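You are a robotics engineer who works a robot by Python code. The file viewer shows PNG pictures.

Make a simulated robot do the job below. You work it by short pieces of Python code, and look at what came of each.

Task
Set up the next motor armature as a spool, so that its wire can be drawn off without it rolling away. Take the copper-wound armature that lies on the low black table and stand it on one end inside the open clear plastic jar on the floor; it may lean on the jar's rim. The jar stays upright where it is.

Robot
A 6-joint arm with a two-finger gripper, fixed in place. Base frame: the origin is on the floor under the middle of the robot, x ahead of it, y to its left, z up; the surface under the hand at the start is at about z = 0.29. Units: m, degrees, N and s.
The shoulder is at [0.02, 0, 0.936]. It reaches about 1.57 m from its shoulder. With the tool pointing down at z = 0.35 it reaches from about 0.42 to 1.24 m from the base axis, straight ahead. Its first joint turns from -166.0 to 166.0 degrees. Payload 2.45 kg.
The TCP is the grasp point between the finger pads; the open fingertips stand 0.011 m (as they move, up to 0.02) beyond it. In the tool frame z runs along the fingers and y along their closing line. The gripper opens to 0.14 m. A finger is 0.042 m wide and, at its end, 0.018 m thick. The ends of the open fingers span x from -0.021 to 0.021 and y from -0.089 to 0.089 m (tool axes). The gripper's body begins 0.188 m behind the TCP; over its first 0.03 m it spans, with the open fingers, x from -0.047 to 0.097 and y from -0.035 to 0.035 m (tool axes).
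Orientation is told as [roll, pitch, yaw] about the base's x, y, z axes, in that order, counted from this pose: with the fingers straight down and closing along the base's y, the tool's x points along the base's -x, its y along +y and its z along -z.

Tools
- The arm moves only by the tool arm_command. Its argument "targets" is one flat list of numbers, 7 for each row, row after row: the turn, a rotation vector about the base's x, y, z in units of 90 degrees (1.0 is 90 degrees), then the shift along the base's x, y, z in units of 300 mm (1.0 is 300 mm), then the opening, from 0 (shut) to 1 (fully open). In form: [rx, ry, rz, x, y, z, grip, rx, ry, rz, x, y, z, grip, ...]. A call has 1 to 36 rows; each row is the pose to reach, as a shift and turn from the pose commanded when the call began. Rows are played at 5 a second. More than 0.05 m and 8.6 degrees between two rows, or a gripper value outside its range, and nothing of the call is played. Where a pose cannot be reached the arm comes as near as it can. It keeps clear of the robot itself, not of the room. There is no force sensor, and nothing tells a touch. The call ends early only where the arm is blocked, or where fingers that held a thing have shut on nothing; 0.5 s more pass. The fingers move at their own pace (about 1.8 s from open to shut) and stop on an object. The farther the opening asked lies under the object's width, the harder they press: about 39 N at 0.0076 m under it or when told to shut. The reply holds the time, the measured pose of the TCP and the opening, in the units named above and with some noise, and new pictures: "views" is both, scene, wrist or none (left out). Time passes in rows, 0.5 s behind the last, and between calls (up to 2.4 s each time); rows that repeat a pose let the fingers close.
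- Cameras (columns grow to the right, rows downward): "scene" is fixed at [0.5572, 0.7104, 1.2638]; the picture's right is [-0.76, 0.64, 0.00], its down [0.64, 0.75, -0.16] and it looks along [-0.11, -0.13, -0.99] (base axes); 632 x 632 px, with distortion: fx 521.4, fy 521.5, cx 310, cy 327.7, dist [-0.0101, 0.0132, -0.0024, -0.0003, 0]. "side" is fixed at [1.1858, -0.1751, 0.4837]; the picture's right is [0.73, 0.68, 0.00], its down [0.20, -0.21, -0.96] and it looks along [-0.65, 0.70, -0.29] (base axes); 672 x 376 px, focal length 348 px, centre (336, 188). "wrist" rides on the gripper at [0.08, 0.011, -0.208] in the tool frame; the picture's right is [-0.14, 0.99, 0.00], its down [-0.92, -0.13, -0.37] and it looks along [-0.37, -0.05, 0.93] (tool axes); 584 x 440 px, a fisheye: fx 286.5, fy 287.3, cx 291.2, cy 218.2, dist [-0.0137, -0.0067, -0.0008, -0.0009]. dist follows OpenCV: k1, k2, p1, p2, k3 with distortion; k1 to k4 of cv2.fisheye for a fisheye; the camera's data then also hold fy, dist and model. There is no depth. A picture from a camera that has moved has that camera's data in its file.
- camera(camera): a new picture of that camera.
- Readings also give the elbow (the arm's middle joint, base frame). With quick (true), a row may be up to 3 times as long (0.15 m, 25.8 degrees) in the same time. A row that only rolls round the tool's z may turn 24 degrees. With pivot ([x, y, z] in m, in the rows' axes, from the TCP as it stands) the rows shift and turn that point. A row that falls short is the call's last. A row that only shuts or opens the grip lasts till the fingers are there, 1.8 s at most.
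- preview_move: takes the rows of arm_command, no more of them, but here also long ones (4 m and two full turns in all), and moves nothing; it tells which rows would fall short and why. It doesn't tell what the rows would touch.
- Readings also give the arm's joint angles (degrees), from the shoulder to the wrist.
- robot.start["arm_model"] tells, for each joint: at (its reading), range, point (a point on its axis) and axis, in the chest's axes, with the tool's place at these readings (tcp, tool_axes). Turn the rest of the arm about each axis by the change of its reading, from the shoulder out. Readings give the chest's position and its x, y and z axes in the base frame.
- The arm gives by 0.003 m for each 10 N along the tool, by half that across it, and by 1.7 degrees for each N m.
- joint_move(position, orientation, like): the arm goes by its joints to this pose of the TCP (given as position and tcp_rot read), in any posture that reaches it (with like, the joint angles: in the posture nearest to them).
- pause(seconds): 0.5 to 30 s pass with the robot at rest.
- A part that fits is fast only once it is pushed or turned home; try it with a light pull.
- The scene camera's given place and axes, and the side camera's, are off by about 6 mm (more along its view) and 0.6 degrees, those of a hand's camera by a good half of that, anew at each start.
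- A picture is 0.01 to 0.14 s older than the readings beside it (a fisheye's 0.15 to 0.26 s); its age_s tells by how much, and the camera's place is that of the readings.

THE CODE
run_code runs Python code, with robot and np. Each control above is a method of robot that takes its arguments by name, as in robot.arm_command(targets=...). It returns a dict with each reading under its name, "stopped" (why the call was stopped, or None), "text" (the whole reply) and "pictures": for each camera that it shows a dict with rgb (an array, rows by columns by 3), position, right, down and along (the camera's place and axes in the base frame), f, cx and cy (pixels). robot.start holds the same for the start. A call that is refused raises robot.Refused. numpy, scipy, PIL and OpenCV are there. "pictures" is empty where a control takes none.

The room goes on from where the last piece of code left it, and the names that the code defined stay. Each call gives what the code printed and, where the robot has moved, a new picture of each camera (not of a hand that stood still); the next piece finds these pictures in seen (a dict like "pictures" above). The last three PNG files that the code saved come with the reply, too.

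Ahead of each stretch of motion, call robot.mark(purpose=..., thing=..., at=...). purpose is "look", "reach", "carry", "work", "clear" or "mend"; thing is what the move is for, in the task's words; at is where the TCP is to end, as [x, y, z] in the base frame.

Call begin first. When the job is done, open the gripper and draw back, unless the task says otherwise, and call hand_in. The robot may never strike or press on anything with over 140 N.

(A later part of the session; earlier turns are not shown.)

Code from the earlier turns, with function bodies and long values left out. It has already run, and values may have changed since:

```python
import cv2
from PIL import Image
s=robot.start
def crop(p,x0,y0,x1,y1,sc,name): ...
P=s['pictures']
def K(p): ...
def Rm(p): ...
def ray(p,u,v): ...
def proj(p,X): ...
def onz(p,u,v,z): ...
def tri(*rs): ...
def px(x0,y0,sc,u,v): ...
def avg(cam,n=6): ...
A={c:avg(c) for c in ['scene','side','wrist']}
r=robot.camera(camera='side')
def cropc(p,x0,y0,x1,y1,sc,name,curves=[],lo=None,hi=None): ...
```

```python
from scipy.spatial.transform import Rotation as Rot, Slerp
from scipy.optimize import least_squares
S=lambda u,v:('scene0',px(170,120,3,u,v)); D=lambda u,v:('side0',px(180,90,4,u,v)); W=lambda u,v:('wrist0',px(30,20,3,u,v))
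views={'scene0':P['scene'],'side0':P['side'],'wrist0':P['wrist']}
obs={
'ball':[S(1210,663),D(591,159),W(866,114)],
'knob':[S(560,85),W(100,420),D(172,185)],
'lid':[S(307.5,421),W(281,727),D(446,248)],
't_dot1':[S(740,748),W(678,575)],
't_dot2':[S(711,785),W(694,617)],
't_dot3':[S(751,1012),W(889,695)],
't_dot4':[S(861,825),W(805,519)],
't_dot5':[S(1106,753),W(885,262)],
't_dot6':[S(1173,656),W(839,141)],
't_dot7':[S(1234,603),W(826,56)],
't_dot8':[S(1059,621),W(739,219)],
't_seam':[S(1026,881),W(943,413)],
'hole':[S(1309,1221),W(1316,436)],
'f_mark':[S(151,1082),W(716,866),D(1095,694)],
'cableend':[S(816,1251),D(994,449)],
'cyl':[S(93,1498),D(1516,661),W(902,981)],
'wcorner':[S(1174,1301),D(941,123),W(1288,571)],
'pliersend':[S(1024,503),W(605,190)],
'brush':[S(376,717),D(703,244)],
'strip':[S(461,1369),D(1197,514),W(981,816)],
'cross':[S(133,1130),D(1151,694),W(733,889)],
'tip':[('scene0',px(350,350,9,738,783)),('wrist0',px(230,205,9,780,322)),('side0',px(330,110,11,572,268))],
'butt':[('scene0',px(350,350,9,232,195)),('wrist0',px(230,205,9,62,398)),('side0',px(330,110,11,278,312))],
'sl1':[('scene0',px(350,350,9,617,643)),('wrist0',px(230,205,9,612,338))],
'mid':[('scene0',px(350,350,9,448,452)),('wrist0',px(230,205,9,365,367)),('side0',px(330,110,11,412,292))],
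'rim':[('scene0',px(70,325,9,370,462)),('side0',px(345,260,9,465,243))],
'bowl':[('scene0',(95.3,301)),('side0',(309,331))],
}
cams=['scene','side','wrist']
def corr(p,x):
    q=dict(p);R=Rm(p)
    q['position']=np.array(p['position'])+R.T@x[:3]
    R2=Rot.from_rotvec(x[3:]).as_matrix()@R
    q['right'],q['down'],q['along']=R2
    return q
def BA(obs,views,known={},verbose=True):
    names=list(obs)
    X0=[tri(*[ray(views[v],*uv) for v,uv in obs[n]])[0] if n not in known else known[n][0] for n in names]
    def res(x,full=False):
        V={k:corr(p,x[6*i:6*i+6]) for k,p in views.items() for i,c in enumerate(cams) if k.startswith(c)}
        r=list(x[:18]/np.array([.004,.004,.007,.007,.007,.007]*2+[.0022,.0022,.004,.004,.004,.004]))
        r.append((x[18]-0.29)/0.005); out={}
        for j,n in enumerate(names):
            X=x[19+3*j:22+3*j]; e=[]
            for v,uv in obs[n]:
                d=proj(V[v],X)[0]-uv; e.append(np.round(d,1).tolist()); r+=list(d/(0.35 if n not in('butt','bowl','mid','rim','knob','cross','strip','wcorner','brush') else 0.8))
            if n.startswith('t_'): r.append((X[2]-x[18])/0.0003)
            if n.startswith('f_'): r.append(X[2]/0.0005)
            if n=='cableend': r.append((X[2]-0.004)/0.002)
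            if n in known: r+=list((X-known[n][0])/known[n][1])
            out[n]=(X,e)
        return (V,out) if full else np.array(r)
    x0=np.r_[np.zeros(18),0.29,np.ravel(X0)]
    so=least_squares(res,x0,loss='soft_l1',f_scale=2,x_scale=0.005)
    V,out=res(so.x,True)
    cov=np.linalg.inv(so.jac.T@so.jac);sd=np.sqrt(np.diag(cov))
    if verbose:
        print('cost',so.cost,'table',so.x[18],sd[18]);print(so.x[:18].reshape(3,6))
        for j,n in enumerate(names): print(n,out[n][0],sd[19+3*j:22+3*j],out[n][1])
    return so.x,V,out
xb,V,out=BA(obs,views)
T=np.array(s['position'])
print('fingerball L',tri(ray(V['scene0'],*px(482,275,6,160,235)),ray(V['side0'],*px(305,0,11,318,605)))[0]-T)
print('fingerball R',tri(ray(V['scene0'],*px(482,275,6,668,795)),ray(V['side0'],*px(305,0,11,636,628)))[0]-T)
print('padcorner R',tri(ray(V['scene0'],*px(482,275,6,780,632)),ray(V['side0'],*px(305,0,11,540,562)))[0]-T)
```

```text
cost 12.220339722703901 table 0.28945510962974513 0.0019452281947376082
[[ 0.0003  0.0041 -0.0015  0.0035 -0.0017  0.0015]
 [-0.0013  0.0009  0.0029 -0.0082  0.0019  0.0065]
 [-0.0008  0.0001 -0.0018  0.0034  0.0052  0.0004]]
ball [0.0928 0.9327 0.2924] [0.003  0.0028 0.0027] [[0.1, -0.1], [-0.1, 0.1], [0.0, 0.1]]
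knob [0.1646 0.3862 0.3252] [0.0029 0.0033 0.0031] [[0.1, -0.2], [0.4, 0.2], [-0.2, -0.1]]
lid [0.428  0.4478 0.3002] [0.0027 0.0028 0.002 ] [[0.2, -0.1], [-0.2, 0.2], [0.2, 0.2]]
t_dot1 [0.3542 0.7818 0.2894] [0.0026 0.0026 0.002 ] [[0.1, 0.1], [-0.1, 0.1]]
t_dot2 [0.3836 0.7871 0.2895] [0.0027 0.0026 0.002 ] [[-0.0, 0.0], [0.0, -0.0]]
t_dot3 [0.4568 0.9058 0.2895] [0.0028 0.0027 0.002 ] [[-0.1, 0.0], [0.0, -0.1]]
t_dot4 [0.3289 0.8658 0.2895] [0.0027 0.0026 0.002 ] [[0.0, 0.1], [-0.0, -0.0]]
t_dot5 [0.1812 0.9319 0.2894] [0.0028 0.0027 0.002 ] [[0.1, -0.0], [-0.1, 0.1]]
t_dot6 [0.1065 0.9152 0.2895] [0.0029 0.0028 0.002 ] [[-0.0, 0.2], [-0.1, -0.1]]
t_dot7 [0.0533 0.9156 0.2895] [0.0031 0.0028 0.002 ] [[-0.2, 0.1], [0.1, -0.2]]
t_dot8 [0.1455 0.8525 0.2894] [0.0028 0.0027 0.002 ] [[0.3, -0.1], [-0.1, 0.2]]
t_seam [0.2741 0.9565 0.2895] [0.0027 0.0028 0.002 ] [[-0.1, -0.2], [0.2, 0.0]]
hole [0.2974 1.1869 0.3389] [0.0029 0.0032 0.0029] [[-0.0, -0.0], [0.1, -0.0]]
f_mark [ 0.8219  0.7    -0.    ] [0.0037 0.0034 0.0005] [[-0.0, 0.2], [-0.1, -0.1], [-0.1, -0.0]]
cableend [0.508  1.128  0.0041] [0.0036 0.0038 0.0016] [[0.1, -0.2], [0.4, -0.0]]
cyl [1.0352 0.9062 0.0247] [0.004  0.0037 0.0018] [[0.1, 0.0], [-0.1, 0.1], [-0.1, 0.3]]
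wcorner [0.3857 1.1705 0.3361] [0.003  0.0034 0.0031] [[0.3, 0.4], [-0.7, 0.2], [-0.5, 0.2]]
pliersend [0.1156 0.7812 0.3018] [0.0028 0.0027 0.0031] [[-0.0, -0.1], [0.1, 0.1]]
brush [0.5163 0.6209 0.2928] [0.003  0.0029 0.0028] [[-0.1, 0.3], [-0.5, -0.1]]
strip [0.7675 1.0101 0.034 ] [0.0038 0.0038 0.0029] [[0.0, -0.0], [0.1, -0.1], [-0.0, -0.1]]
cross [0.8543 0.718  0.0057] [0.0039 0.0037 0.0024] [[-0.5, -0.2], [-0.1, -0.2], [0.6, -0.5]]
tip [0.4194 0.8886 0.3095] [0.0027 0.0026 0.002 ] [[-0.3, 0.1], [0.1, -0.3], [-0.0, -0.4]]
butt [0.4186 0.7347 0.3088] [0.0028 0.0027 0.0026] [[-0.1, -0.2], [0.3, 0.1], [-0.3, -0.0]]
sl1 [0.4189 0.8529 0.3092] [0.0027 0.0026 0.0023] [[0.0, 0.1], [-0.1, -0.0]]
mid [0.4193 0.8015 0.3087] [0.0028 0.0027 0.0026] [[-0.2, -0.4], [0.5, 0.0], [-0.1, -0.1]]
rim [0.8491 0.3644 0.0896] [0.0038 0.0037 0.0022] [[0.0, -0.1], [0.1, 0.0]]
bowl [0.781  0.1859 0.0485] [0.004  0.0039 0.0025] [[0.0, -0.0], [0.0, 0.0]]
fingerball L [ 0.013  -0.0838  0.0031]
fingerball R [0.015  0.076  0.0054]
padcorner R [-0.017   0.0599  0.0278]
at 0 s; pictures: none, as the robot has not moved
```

```python
def ortho(p,xs,ys,z):
    YY,XX=np.meshgrid(ys,xs); pts=np.c_[XX.ravel(),YY.ravel(),np.full(XX.size,z)]
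    uv=proj(p,pts).reshape(len(xs),len(ys),2).astype(np.float32)
    a=cv2.remap(np.asarray(p['rgb']).astype(np.uint8),uv[...,0],uv[...,1],cv2.INTER_CUBIC)
    a=(255*(a/255.)**0.7).astype(np.uint8)
    for y in np.arange(np.ceil(ys[0]*100),ys[-1]*100):
        c=int(np.interp(y/100,ys,np.arange(len(ys)))); cv2.line(a,(c,0),(c,25),(0,255,255),1); cv2.line(a,(c,len(xs)-25),(c,len(xs)),(0,255,255),1); cv2.putText(a,str(int(y)),(c-10,40),0,0.45,(0,255,255))
    for x in np.arange(np.ceil(xs[0]*100),xs[-1]*100):
        c=int(np.interp(x/100,xs,np.arange(len(xs)))); cv2.line(a,(0,c),(20,c),(0,255,255),1); cv2.putText(a,str(int(x)),(22,c+4),0,0.45,(0,255,255))
    return a
xs=np.arange(0.38,0.46,1/6000);ys=np.arange(0.71,0.91,1/6000)
Image.fromarray(np.vstack([ortho(V['scene0'],xs,ys,0.3093),ortho(V['wrist0'],xs,ys,0.3093)])).save('a.png')
def circ(c,r,n=60):
    t=np.linspace(0,2*np.pi,n,endpoint=False); return np.array(c)+r*np.c_[np.cos(t),np.sin(t),0*t]
J=out['rim'][0]
cs=[circ(J,0.041),circ([J[0],J[1],0.0],0.055)]
cropc(V['scene0'],70,325,170,425,9,'b.png',cs,lo=90,hi=210)
cropc(V['side0'],345,260,445,360,9,'c.png',cs,lo=80,hi=190)

R0=Rot.from_matrix(np.diag([-1.,1,-1]))
cmd={'p':np.array([0.2587,0.8673,0.5823]),'R':R0,'g':1.0}
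def rows_of(poses):
    o=[]
    for p,R,g in poses:
        o+=list((R*cmd['R'].inv()).as_rotvec()/(np.pi/2))+list((np.array(p)-cmd['p'])/0.3)+[g]
    return [float(v) for v in o]
a=10
Rg=Rot.from_euler('x',a,degrees=True)*Rot.from_euler('z',90,degrees=True)*R0
Rv=Rot.from_euler('z',30,degrees=True)*Rot.from_euler('x',-77,degrees=True)*Rg
print(Rg.as_matrix(),Rv.as_matrix())
pv=robot.preview_move(targets=rows_of([([0.418,0.735,0.385],Rg,.45),([0.418,0.747,0.315],Rg,.45),([0.418,0.74,0.42],Rg,.45),([0.83,0.39,0.28],Rv,.45),([0.83,0.39,0.135],Rv,.45),([0.79,0.47,0.19],Rv,.45)]))
print(pv['text'])
```

```text
[[-0.     -1.      0.    ]
 [-0.9848  0.      0.1736]
 [-0.1736  0.     -0.9848]] [[ 0.1954 -0.866   0.4603]
 [-0.3384 -0.5    -0.7972]
 [ 0.9205  0.     -0.3907]]
every row is in reach
at 0 s; pictures: scene, wrist, side, a.png, b.png, c.png
```

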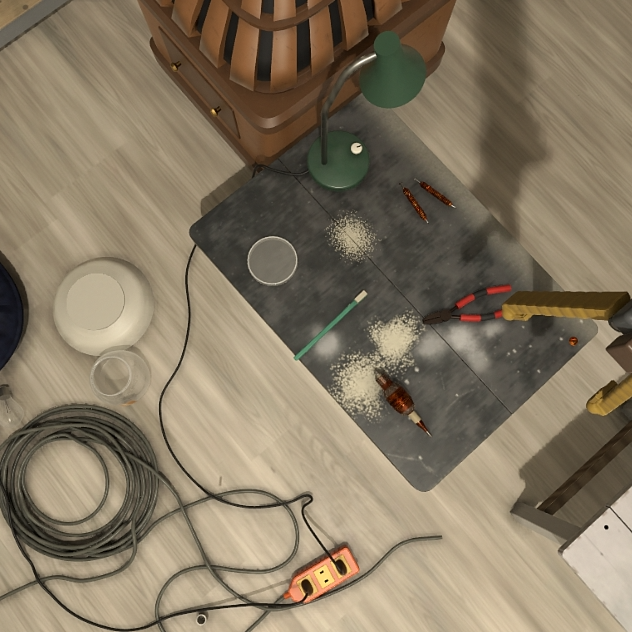

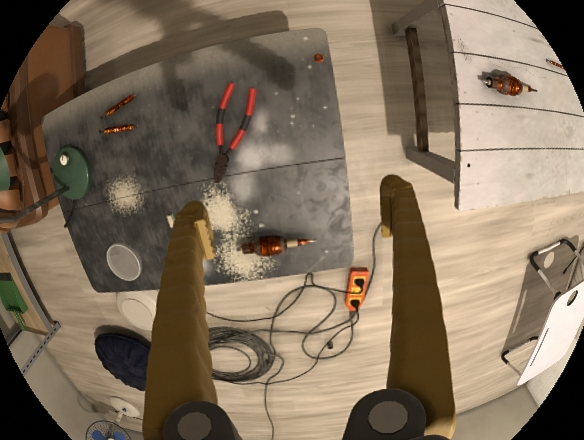

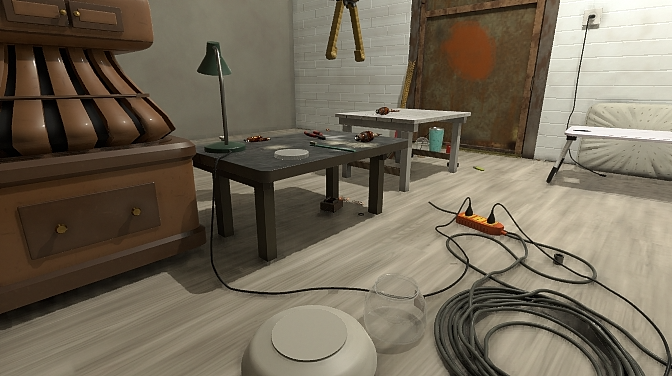

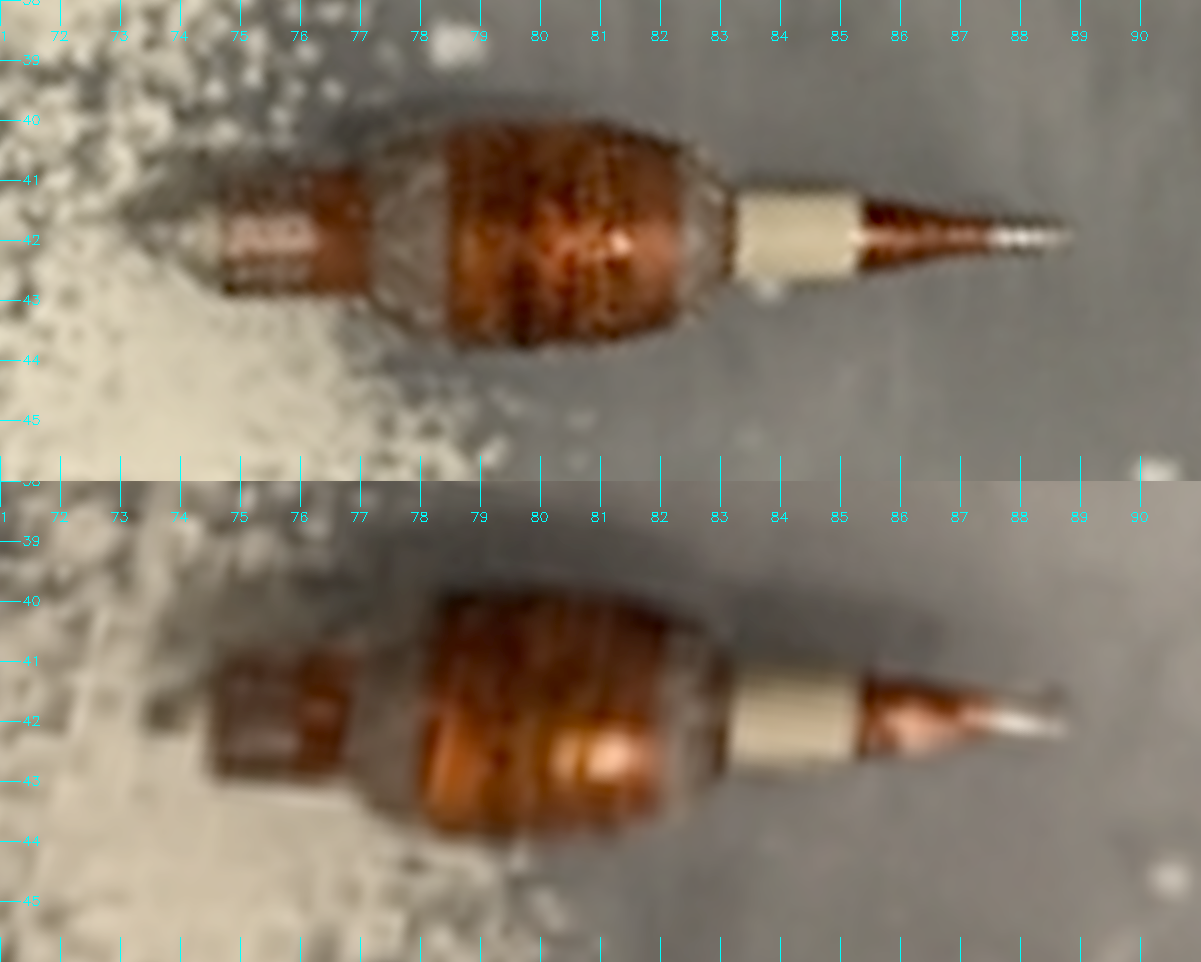

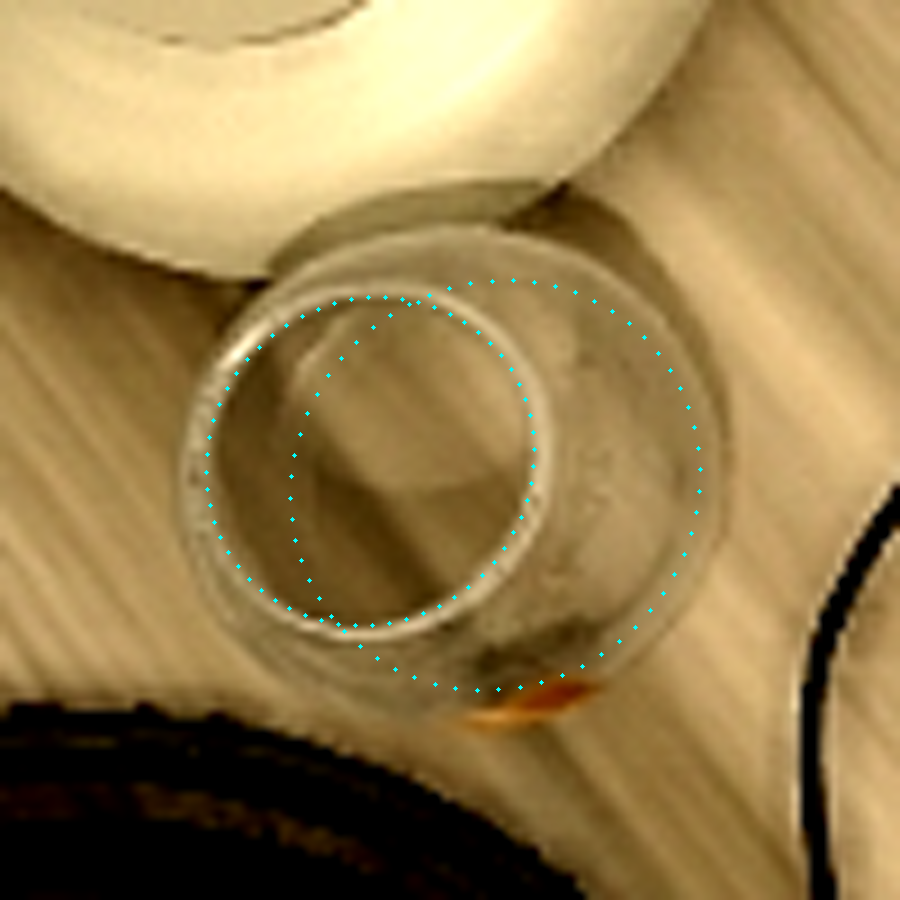

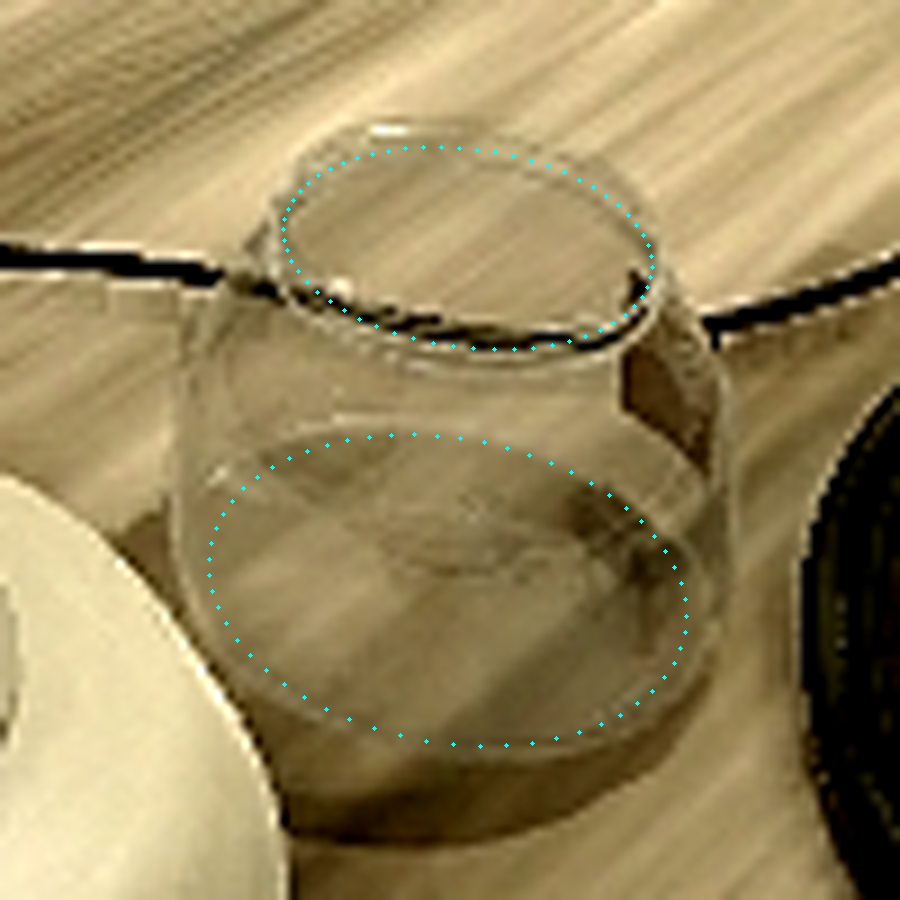

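```python
def ease(t): return 0.5-0.5*np.cos(np.pi*t)
def play(poses,views='none'):
    kw={} if views=='none' else {'views':views}
    r=robot.arm_command(targets=rows_of(poses),**kw)
    cmd['p'],cmd['R'],cmd['g']=np.array(poses[-1][0],float),poses[-1][1],poses[-1][2]
    print(r['stopped'],r['text']); return r
def bez(pts,t):
    pts=[np.array(p,float) for p in pts]
    while len(pts)>1: pts=[(1-t)*a+t*b for a,b in zip(pts,pts[1:])]
    return pts[0]
def path(ctrl,R,g,n):
    sl=Slerp([0,1],Rot.concatenate([cmd['R'],R]))
    return [(bez([cmd['p']]+ctrl,e),sl(e),cmd['g']+(g-cmd['g'])*e) for e in np.clip(ease(np.arange(1,n+1)/n),0,1)]
G=np.array([0.418,0.747,0.3145]); zt=Rg.apply([0,0,1])
pre=G-0.055*zt
robot.mark(purpose='reach',thing='copper-wound armature',at=G.tolist())
r=play(path([pre-0.1*zt,pre],Rg,0.42,18))
```

```text
None time: 4.1
position: [0.4177, 0.7373, 0.3673]
tcp_rot: [0.4, -10.0, 89.8]
finger_gap: 0.0607
joint angles: [-59.6, 62.6, 0.0, 106.9, 68.8, 5.7, -98.8]
elbow: [0.3471, 0.556, 1.214]
joints allow a turn about the tool's z of: [280.0, -80.0]
chest position: [0.0003, 0.0015, 0.9363]
chest axes: [[1.0, -0.0002, -0.0001], [0.0002, 1.0, -0.0002], [0.0001, 0.0002, 1.0]]
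at 4 s; pictures: scene, wrist, side
```

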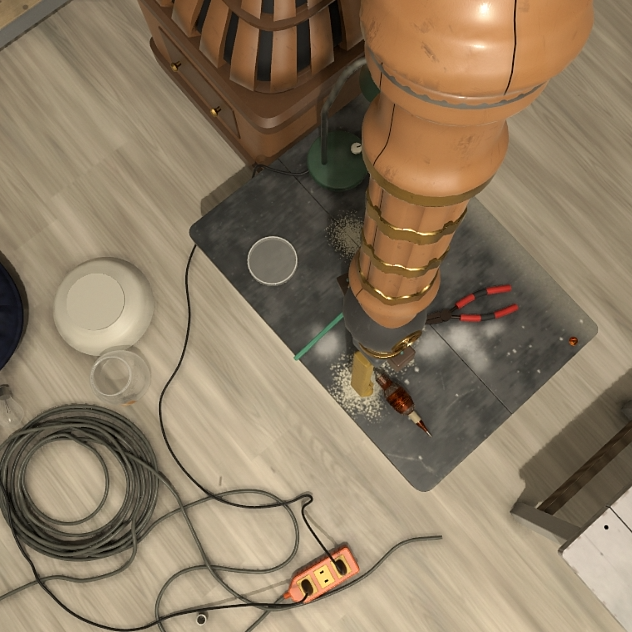

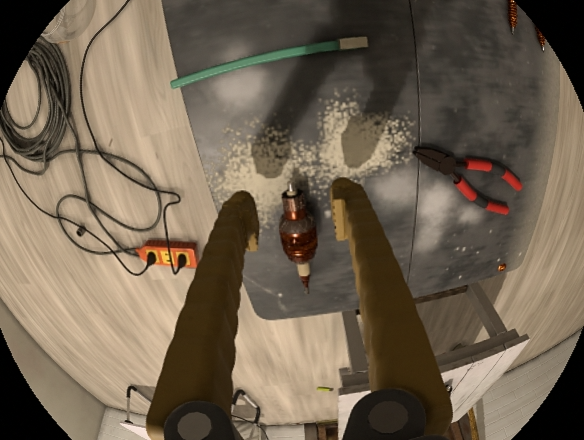

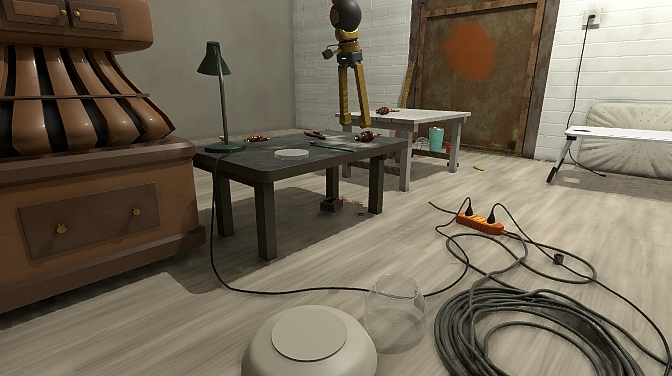

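```python
P1=dict(seen)
crop(P1['wrist'],210,160,380,320,7,'a.png')
crop(P1['wrist'],0,0,584,440,3,'b.png')
crop(P1['side'],315,70,395,155,11,'c.png')
w1=corr(P1['wrist'],xb[12:18])
for n in out: print(n,(proj(w1,out[n][0])[0]+.5)*3,(proj(w1,out[n][0])[0]+.5-[210,160])*7)
print({k:v for k,v in P1['wrist'].items() if k!='rgb'})
```

```text
ball [1507.6911  802.3942] [2047.946   752.2532]
knob [1435.9533 -317.6989] [ 1880.5576 -1861.2974]
lid [ 712.8944 -272.5327] [  193.4202 -1755.9095]
t_dot1 [1064.5227  619.5109] [1013.8863  325.5255]
t_dot2 [987.8609 642.0116] [835.0087 378.0271]
t_dot3 [844.1995 885.1692] [499.7989 945.3948]
t_dot4 [1124.292   781.8597] [1153.3479  704.3393]
t_dot5 [1382.198   830.8822] [1755.1287  818.7252]
t_dot6 [1496.4936  779.8542] [2021.8183  699.6598]
t_dot7 [1560.7663  762.1081] [2171.7879  658.2523]
t_dot8 [1472.986   694.8851] [1966.9673  501.3986]
t_seam [1217.1757  899.053 ] [1370.0767  977.7904]
hole [1149.5824 1173.8809] [1212.3589 1619.0554]
f_mark [333.1691 428.3354] [-692.6054 -120.5508]
cableend [828.4953 826.2038] [463.1557 807.8088]
cyl [238.6696 701.5373] [-913.1044  516.9203]
wcorner [1019.9961 1184.0002] [ 909.9909 1642.6672]
pliersend [1563.6008  568.5153] [2178.4019  206.5357]
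brush [520.2633 257.5458] [-256.0522 -519.0597]
strip [502.7842 774.5427] [-296.8368  687.2662]
cross [306.5853 462.0904] [-754.6344  -41.7891]
tip [924.8229 882.1585] [687.9202 938.3699]
butt [876.5628 548.1213] [575.3132 158.9496]
sl1 [916.7647 820.7741] [669.1176 795.1396]
mid [899.9939 716.2567] [629.9857 551.2655]
rim [150.826  47.242] [-1118.0728 -1009.7688]
bowl [ 251.816  -173.6371] [ -882.4294 -1525.1533]
{'position': array([0.4086, 0.6215, 0.5599]), 'right': array([-0.9902,  0.1366,  0.0294]), 'down': array([0.1319, 0.844 , 0.5198]), 'along': array([ 0.0462,  0.5186, -0.8537]), 'f': 286.5, 'cx': 291.2, 'cy': 218.2, 'fy': 287.3, 'dist': array([-0.0137, -0.0067, -0.0008, -0.0009]), 'model': 'fisheye', 'age_s': 0.227}
at 4 s; pictures: a.png, b.png, c.png
```

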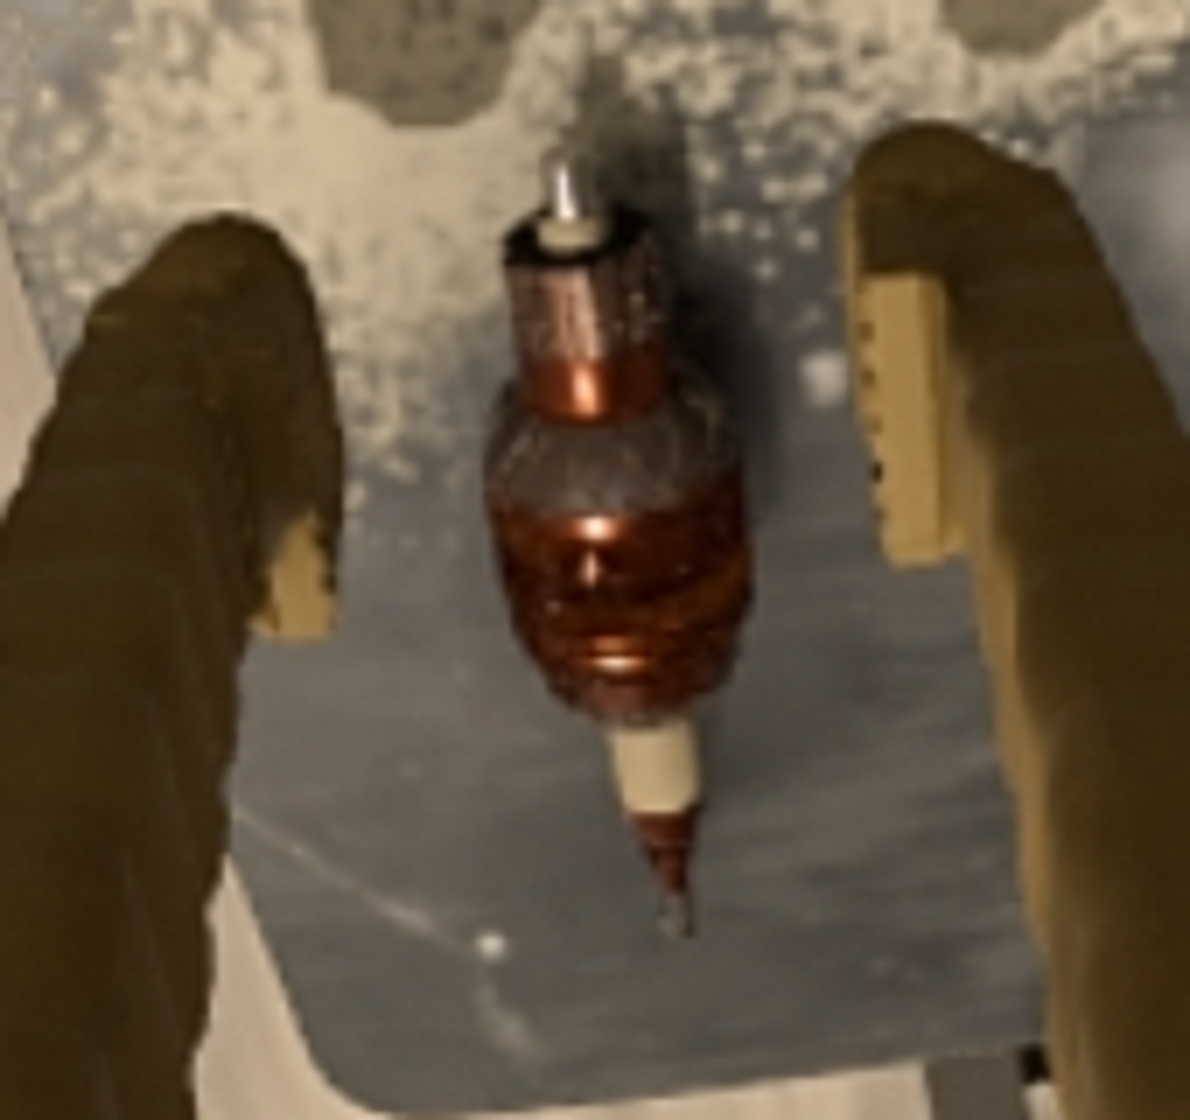

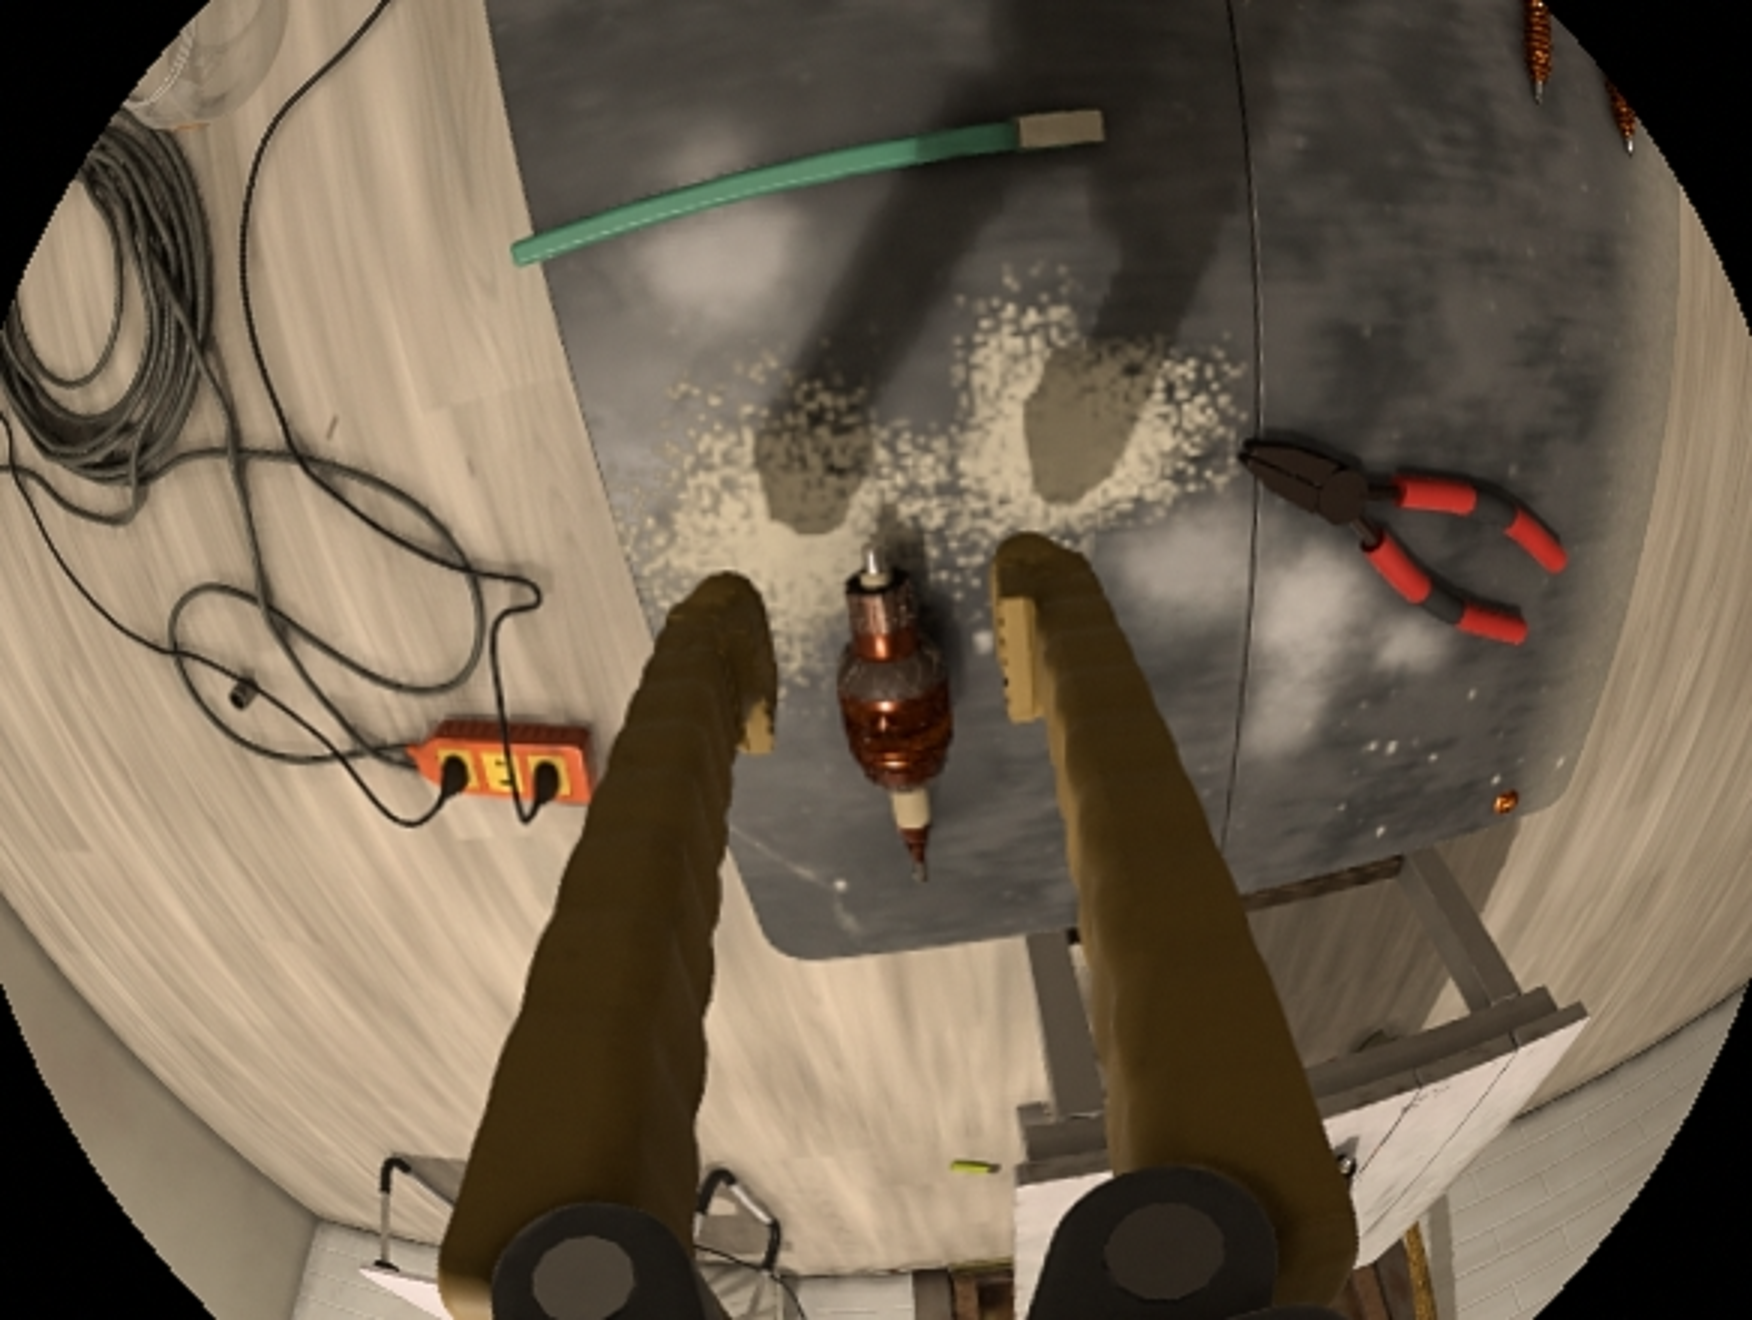

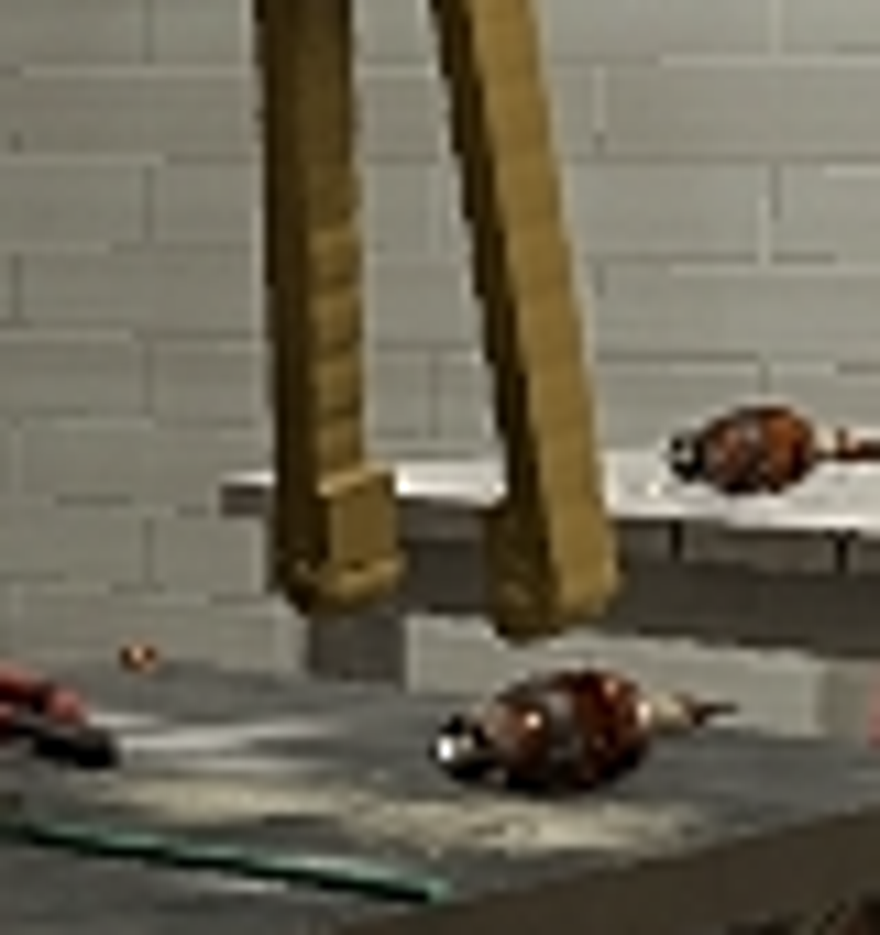

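```python
views['wrist1']=P1['wrist']
W1=lambda u,v:('wrist1',px(0,0,3,u,v)); W1z=lambda u,v:('wrist1',px(210,160,7,u,v))
for n,o in {'ball':W1(1505,802),'t_dot2':W1z(823,378),'t_dot3':W1z(490,944),'t_dot5':W1(1380,831),'t_dot6':W1(1496,779),'t_dot7':W1(1560,762),'t_dot8':W1(1472,693),'f_mark':W1(332,428),'cyl':W1(238,702),'pliersend':W1(1562,567),'brush':W1(515,255),'strip':W1(500,774),'cross':W1(305,462),'tip':W1z(677,936),'butt':W1z(560,158)}.items(): obs[n].append(o)
xb,V,out=BA(obs,views)
xs=np.arange(0.38,0.46,1/6000);ys=np.arange(0.71,0.91,1/6000)
zc=out['mid'][0][2]
Image.fromarray(np.vstack([ortho(V['scene0'],xs,ys,zc),ortho(V['wrist1'],xs,ys,zc)])).save('a.png')
# pad rear corners in tool frame, assuming z_t=-0.02
def intool(p,u,v,zt_):
    o,d=ray(p,u,v); o=cmd['R'].inv().apply(o-cmd['p']); d=cmd['R'].inv().apply(d); return o+d*(zt_-o[2])/d[2]
for uv in [(868,275),(892,566),(335,638)]: print(intool(V['wrist1'],*px(210,160,7,*uv),-0.02))
for uv in [(228,213),(925,122)]: print(intool(V['wrist1'],*px(210,160,7,*uv),0.012))
print('corner tri',cmd['R'].inv().apply(tri(ray(V['wrist1'],*px(210,160,7,868,275)),ray(V['side0'],*px(315,70,11,332,483)))[0]-cmd['p']),cmd['R'].inv().apply(tri(ray(V['wrist1'],*px(210,160,7,892,566)),ray(V['side0'],*px(315,70,11,392,470)))[0]-cmd['p']))
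```

```text
cost 15.044510297613037 table 0.2893471386338559 0.001544155638500526
[[-0.0004  0.0055 -0.0004  0.0034 -0.0021  0.0016]
 [-0.0005  0.0008  0.0046 -0.0079  0.0014  0.0068]
 [ 0.0001  0.0011 -0.0006  0.0032  0.0057  0.0004]]
ball [0.0942 0.9333 0.2916] [0.0011 0.0009 0.0018] [[-0.0, 0.1], [-0.1, 0.1], [0.1, 0.1], [0.2, -0.1]]
knob [0.166  0.3872 0.3248] [0.0019 0.0023 0.0025] [[0.1, -0.2], [0.5, 0.2], [-0.2, -0.1]]
lid [0.4291 0.4487 0.2998] [0.0012 0.0015 0.0016] [[0.1, -0.1], [-0.2, 0.2], [0.2, 0.2]]
t_dot1 [0.3554 0.7824 0.2893] [0.0007 0.0007 0.0016] [[0.1, 0.1], [-0.1, 0.1]]
t_dot2 [0.3849 0.7879 0.2894] [0.0005 0.0006 0.0016] [[-0.0, 0.1], [0.1, 0.0], [0.1, -0.1]]
t_dot3 [0.4579 0.9062 0.2894] [0.0004 0.0005 0.0015] [[-0.1, 0.0], [0.0, -0.0], [0.1, 0.0]]
t_dot4 [0.3301 0.8662 0.2893] [0.0006 0.0006 0.0016] [[0.0, 0.0], [-0.1, -0.0]]
t_dot5 [0.1826 0.9324 0.2893] [0.0008 0.0007 0.0016] [[0.1, 0.0], [-0.0, 0.1], [0.0, -0.1]]
t_dot6 [0.1078 0.9155 0.2894] [0.001  0.0009 0.0016] [[0.0, 0.0], [-0.2, -0.2], [-0.2, 0.1]]
t_dot7 [0.0548 0.916  0.2894] [0.0011 0.001  0.0016] [[-0.2, 0.1], [0.1, -0.3], [-0.1, -0.0]]
t_dot8 [0.1467 0.8527 0.2893] [0.0009 0.0008 0.0016] [[0.2, -0.2], [-0.3, 0.1], [-0.2, 0.2]]
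t_seam [0.2754 0.9569 0.2893] [0.0007 0.0006 0.0016] [[-0.1, -0.2], [0.2, 0.0]]
hole [0.2987 1.187  0.3386] [0.001  0.0014 0.0024] [[-0.1, -0.0], [0.1, -0.0]]
f_mark [ 0.8224  0.7007 -0.    ] [0.0015 0.0014 0.0005] [[-0.0, 0.1], [-0.1, -0.1], [-0.1, 0.0], [-0.1, 0.0]]
cableend [0.5089 1.1283 0.0041] [0.0011 0.0014 0.0016] [[0.1, -0.2], [0.4, -0.0]]
cyl [1.0354 0.9069 0.0249] [0.002  0.0018 0.0014] [[0.2, 0.1], [-0.1, 0.1], [0.1, 0.4], [-0.1, -0.2]]
wcorner [0.3868 1.1707 0.3357] [0.0013 0.0018 0.0029] [[0.2, 0.4], [-0.7, 0.1], [-0.4, 0.1]]
pliersend [0.117  0.7818 0.3015] [0.0011 0.0009 0.0018] [[-0.0, -0.1], [0.0, 0.0], [-0.0, 0.0]]
brush [0.5173 0.6213 0.2923] [0.0012 0.0012 0.0023] [[-0.2, 0.1], [-0.5, 0.0], [0.0, 0.1]]
strip [0.7683 1.0102 0.0343] [0.0017 0.0018 0.0025] [[-0.1, -0.0], [0.1, -0.1], [-0.0, 0.0], [0.2, 0.0]]
cross [0.8548 0.7187 0.0059] [0.002  0.0018 0.0022] [[-0.5, -0.2], [-0.0, -0.2], [0.7, -0.4], [0.0, -0.0]]
tip [0.4206 0.8891 0.309 ] [0.0004 0.0006 0.0015] [[-0.4, 0.1], [0.1, -0.3], [0.0, -0.4], [0.1, 0.0]]
butt [0.4199 0.7355 0.3087] [0.0008 0.001  0.0021] [[-0.1, -0.1], [0.4, 0.3], [-0.2, -0.1], [0.1, -0.1]]
sl1 [0.42   0.8534 0.3089] [0.0006 0.0006 0.0021] [[0.0, 0.1], [-0.1, -0.0]]
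mid [0.4204 0.8021 0.3084] [0.0012 0.0012 0.0025] [[-0.2, -0.4], [0.5, 0.0], [-0.1, -0.1]]
rim [0.8496 0.3655 0.0897] [0.0023 0.0024 0.0021] [[0.1, -0.2], [0.2, 0.0]]
bowl [0.7815 0.1873 0.0486] [0.0026 0.0026 0.0023] [[0.0, -0.1], [0.1, 0.0]]
[ 0.0161  0.0301 -0.02  ]
[-0.0163  0.0299 -0.02  ]
[-0.0164 -0.0301 -0.02  ]
[ 0.0233 -0.039   0.012 ]
[0.0227 0.0419 0.012 ]
corner tri [ 0.0167  0.0292 -0.0235] [-0.0152  0.0304 -0.0207]
at 4 s; pictures: a.png
```

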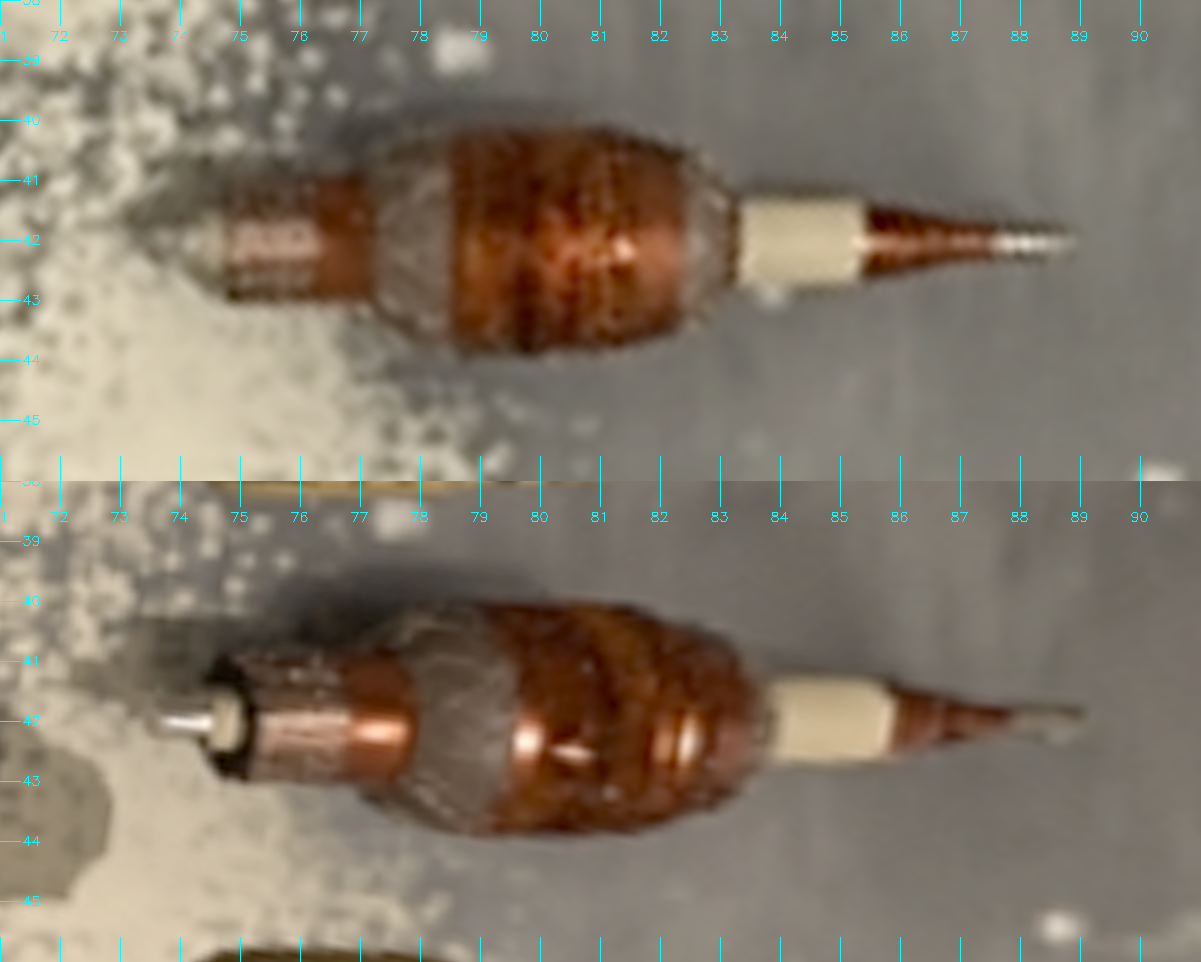

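```python
G=np.array([0.4198,0.7515,0.3135])
robot.mark(purpose='reach',thing='copper-wound armature',at=G.tolist())
ps=path([G],Rg,0.32,6)
r=play(ps+[(G,Rg,0.0)])
```

```text
None time: 7.2
position: [0.4207, 0.7512, 0.314]
tcp_rot: [0.0, -9.8, 89.9]
finger_gap: 0.0213
joint angles: [-60.1, 67.2, 0.0, 103.1, 76.2, 5.0, -105.6]
elbow: [0.3498, 0.5769, 1.1625]
joints allow a turn about the tool's z of: [290.0, -70.0]
chest position: [0.0003, 0.0015, 0.9363]
chest axes: [[1.0, -0.0002, -0.0001], [0.0002, 1.0, -0.0002], [0.0001, 0.0002, 1.0]]
at 7 s; pictures: scene, wrist, side
```

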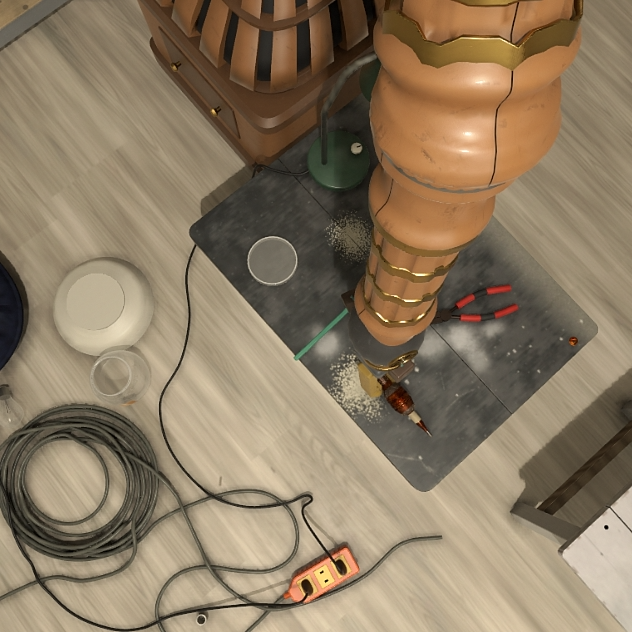

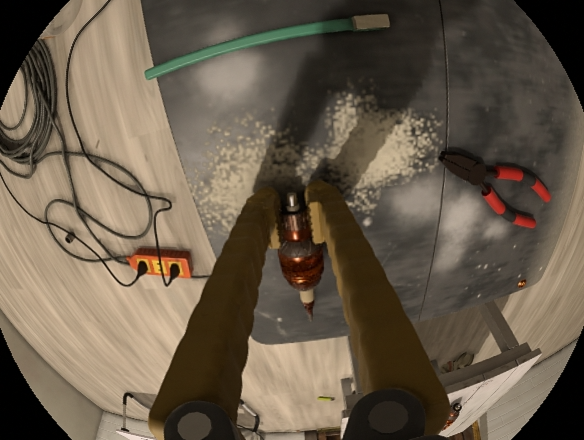

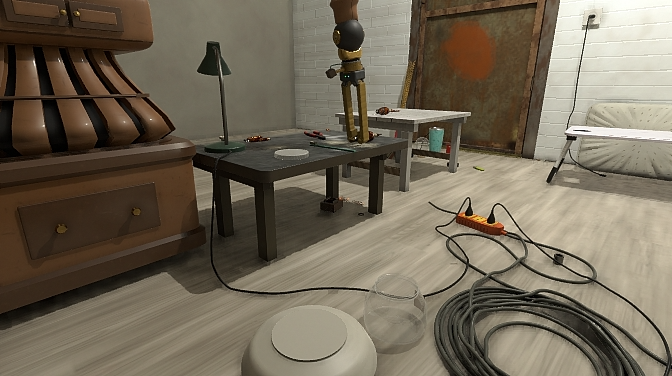

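```python
P2=dict(seen)
L=G+[0.008,-0.004,0.06]
robot.mark(purpose='carry',thing='copper-wound armature',at=L.tolist())
r=play(path([G+[0,0,0.03],L],Rg,0.0,6),'wrist')
a=np.hstack([np.asarray(p['rgb'])[170:335,250:350] for p in (P2['wrist'],r['pictures']['wrist'])])
Image.fromarray(cv2.resize(a,None,fx=6,fy=6,interpolation=cv2.INTER_CUBIC)).save('a.png')
```

```text
None time: 8.9
position: [0.4273, 0.747, 0.3731]
tcp_rot: [-0.2, -9.9, 90.0]
finger_gap: 0.0213
joint angles: [-59.6, 62.4, 0.0, 105.7, 56.2, 5.8, -86.1]
elbow: [0.3454, 0.5558, 1.2164]
joints allow a turn about the tool's z of: [270.0, -90.0]
chest position: [0.0003, 0.0015, 0.9363]
chest axes: [[1.0, -0.0002, -0.0001], [0.0002, 1.0, -0.0002], [0.0001, 0.0002, 1.0]]
at 9 s; pictures: scene, wrist, side, a.png
```

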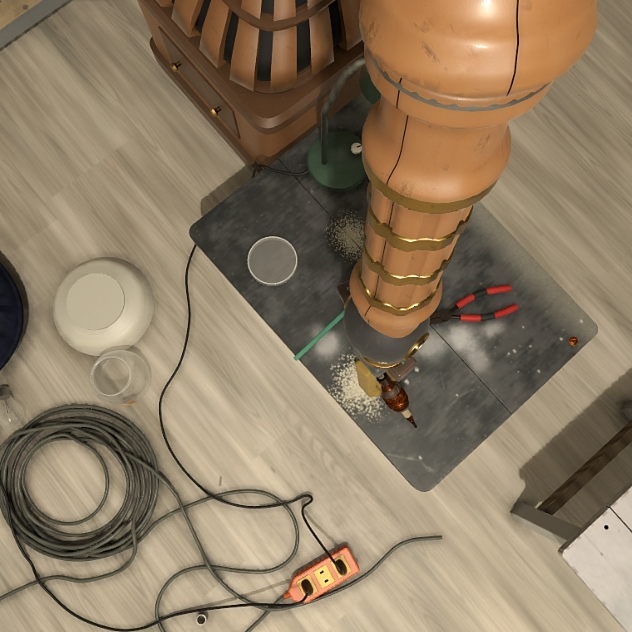

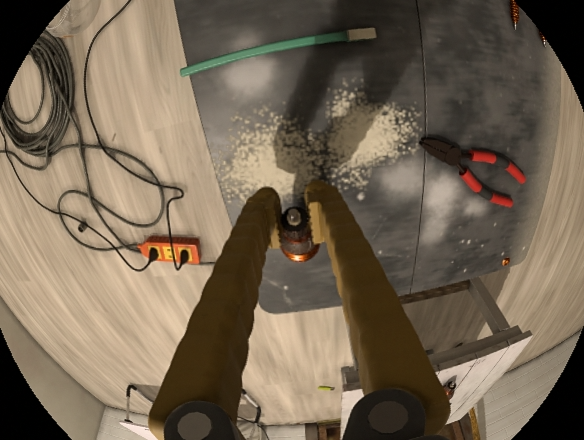

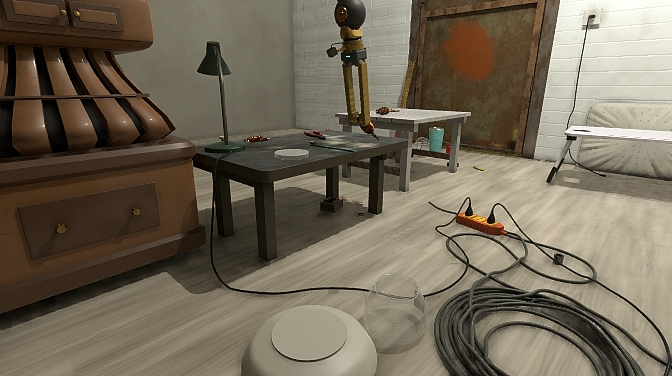

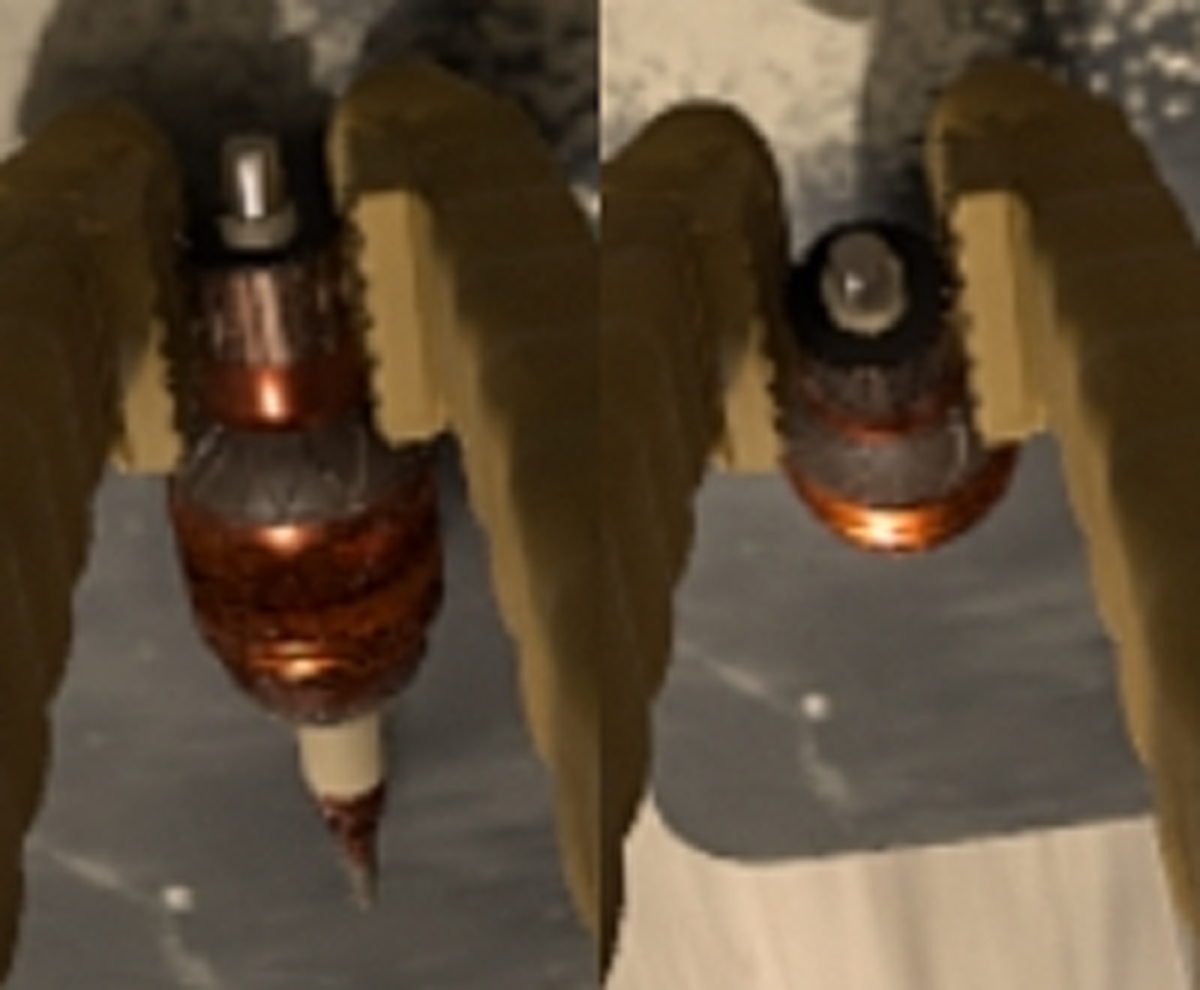

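```python
P3=dict(seen)
def CV(PP): return {c:corr(PP[c],xb[6*i:6*i+6]) for i,c in enumerate(cams) if c in PP}
V3=CV(P3)
cropc(P3['scene'],345,345,445,445,9,'a.png',lo=0,hi=170)
cropc(P3['side'],330,95,400,155,14,'b.png',lo=0,hi=170)
cropc(P3['wrist'],250,175,350,275,9,'c.png',lo=0,hi=140)
```

```text
at 9 s; pictures: a.png, b.png, c.png
```

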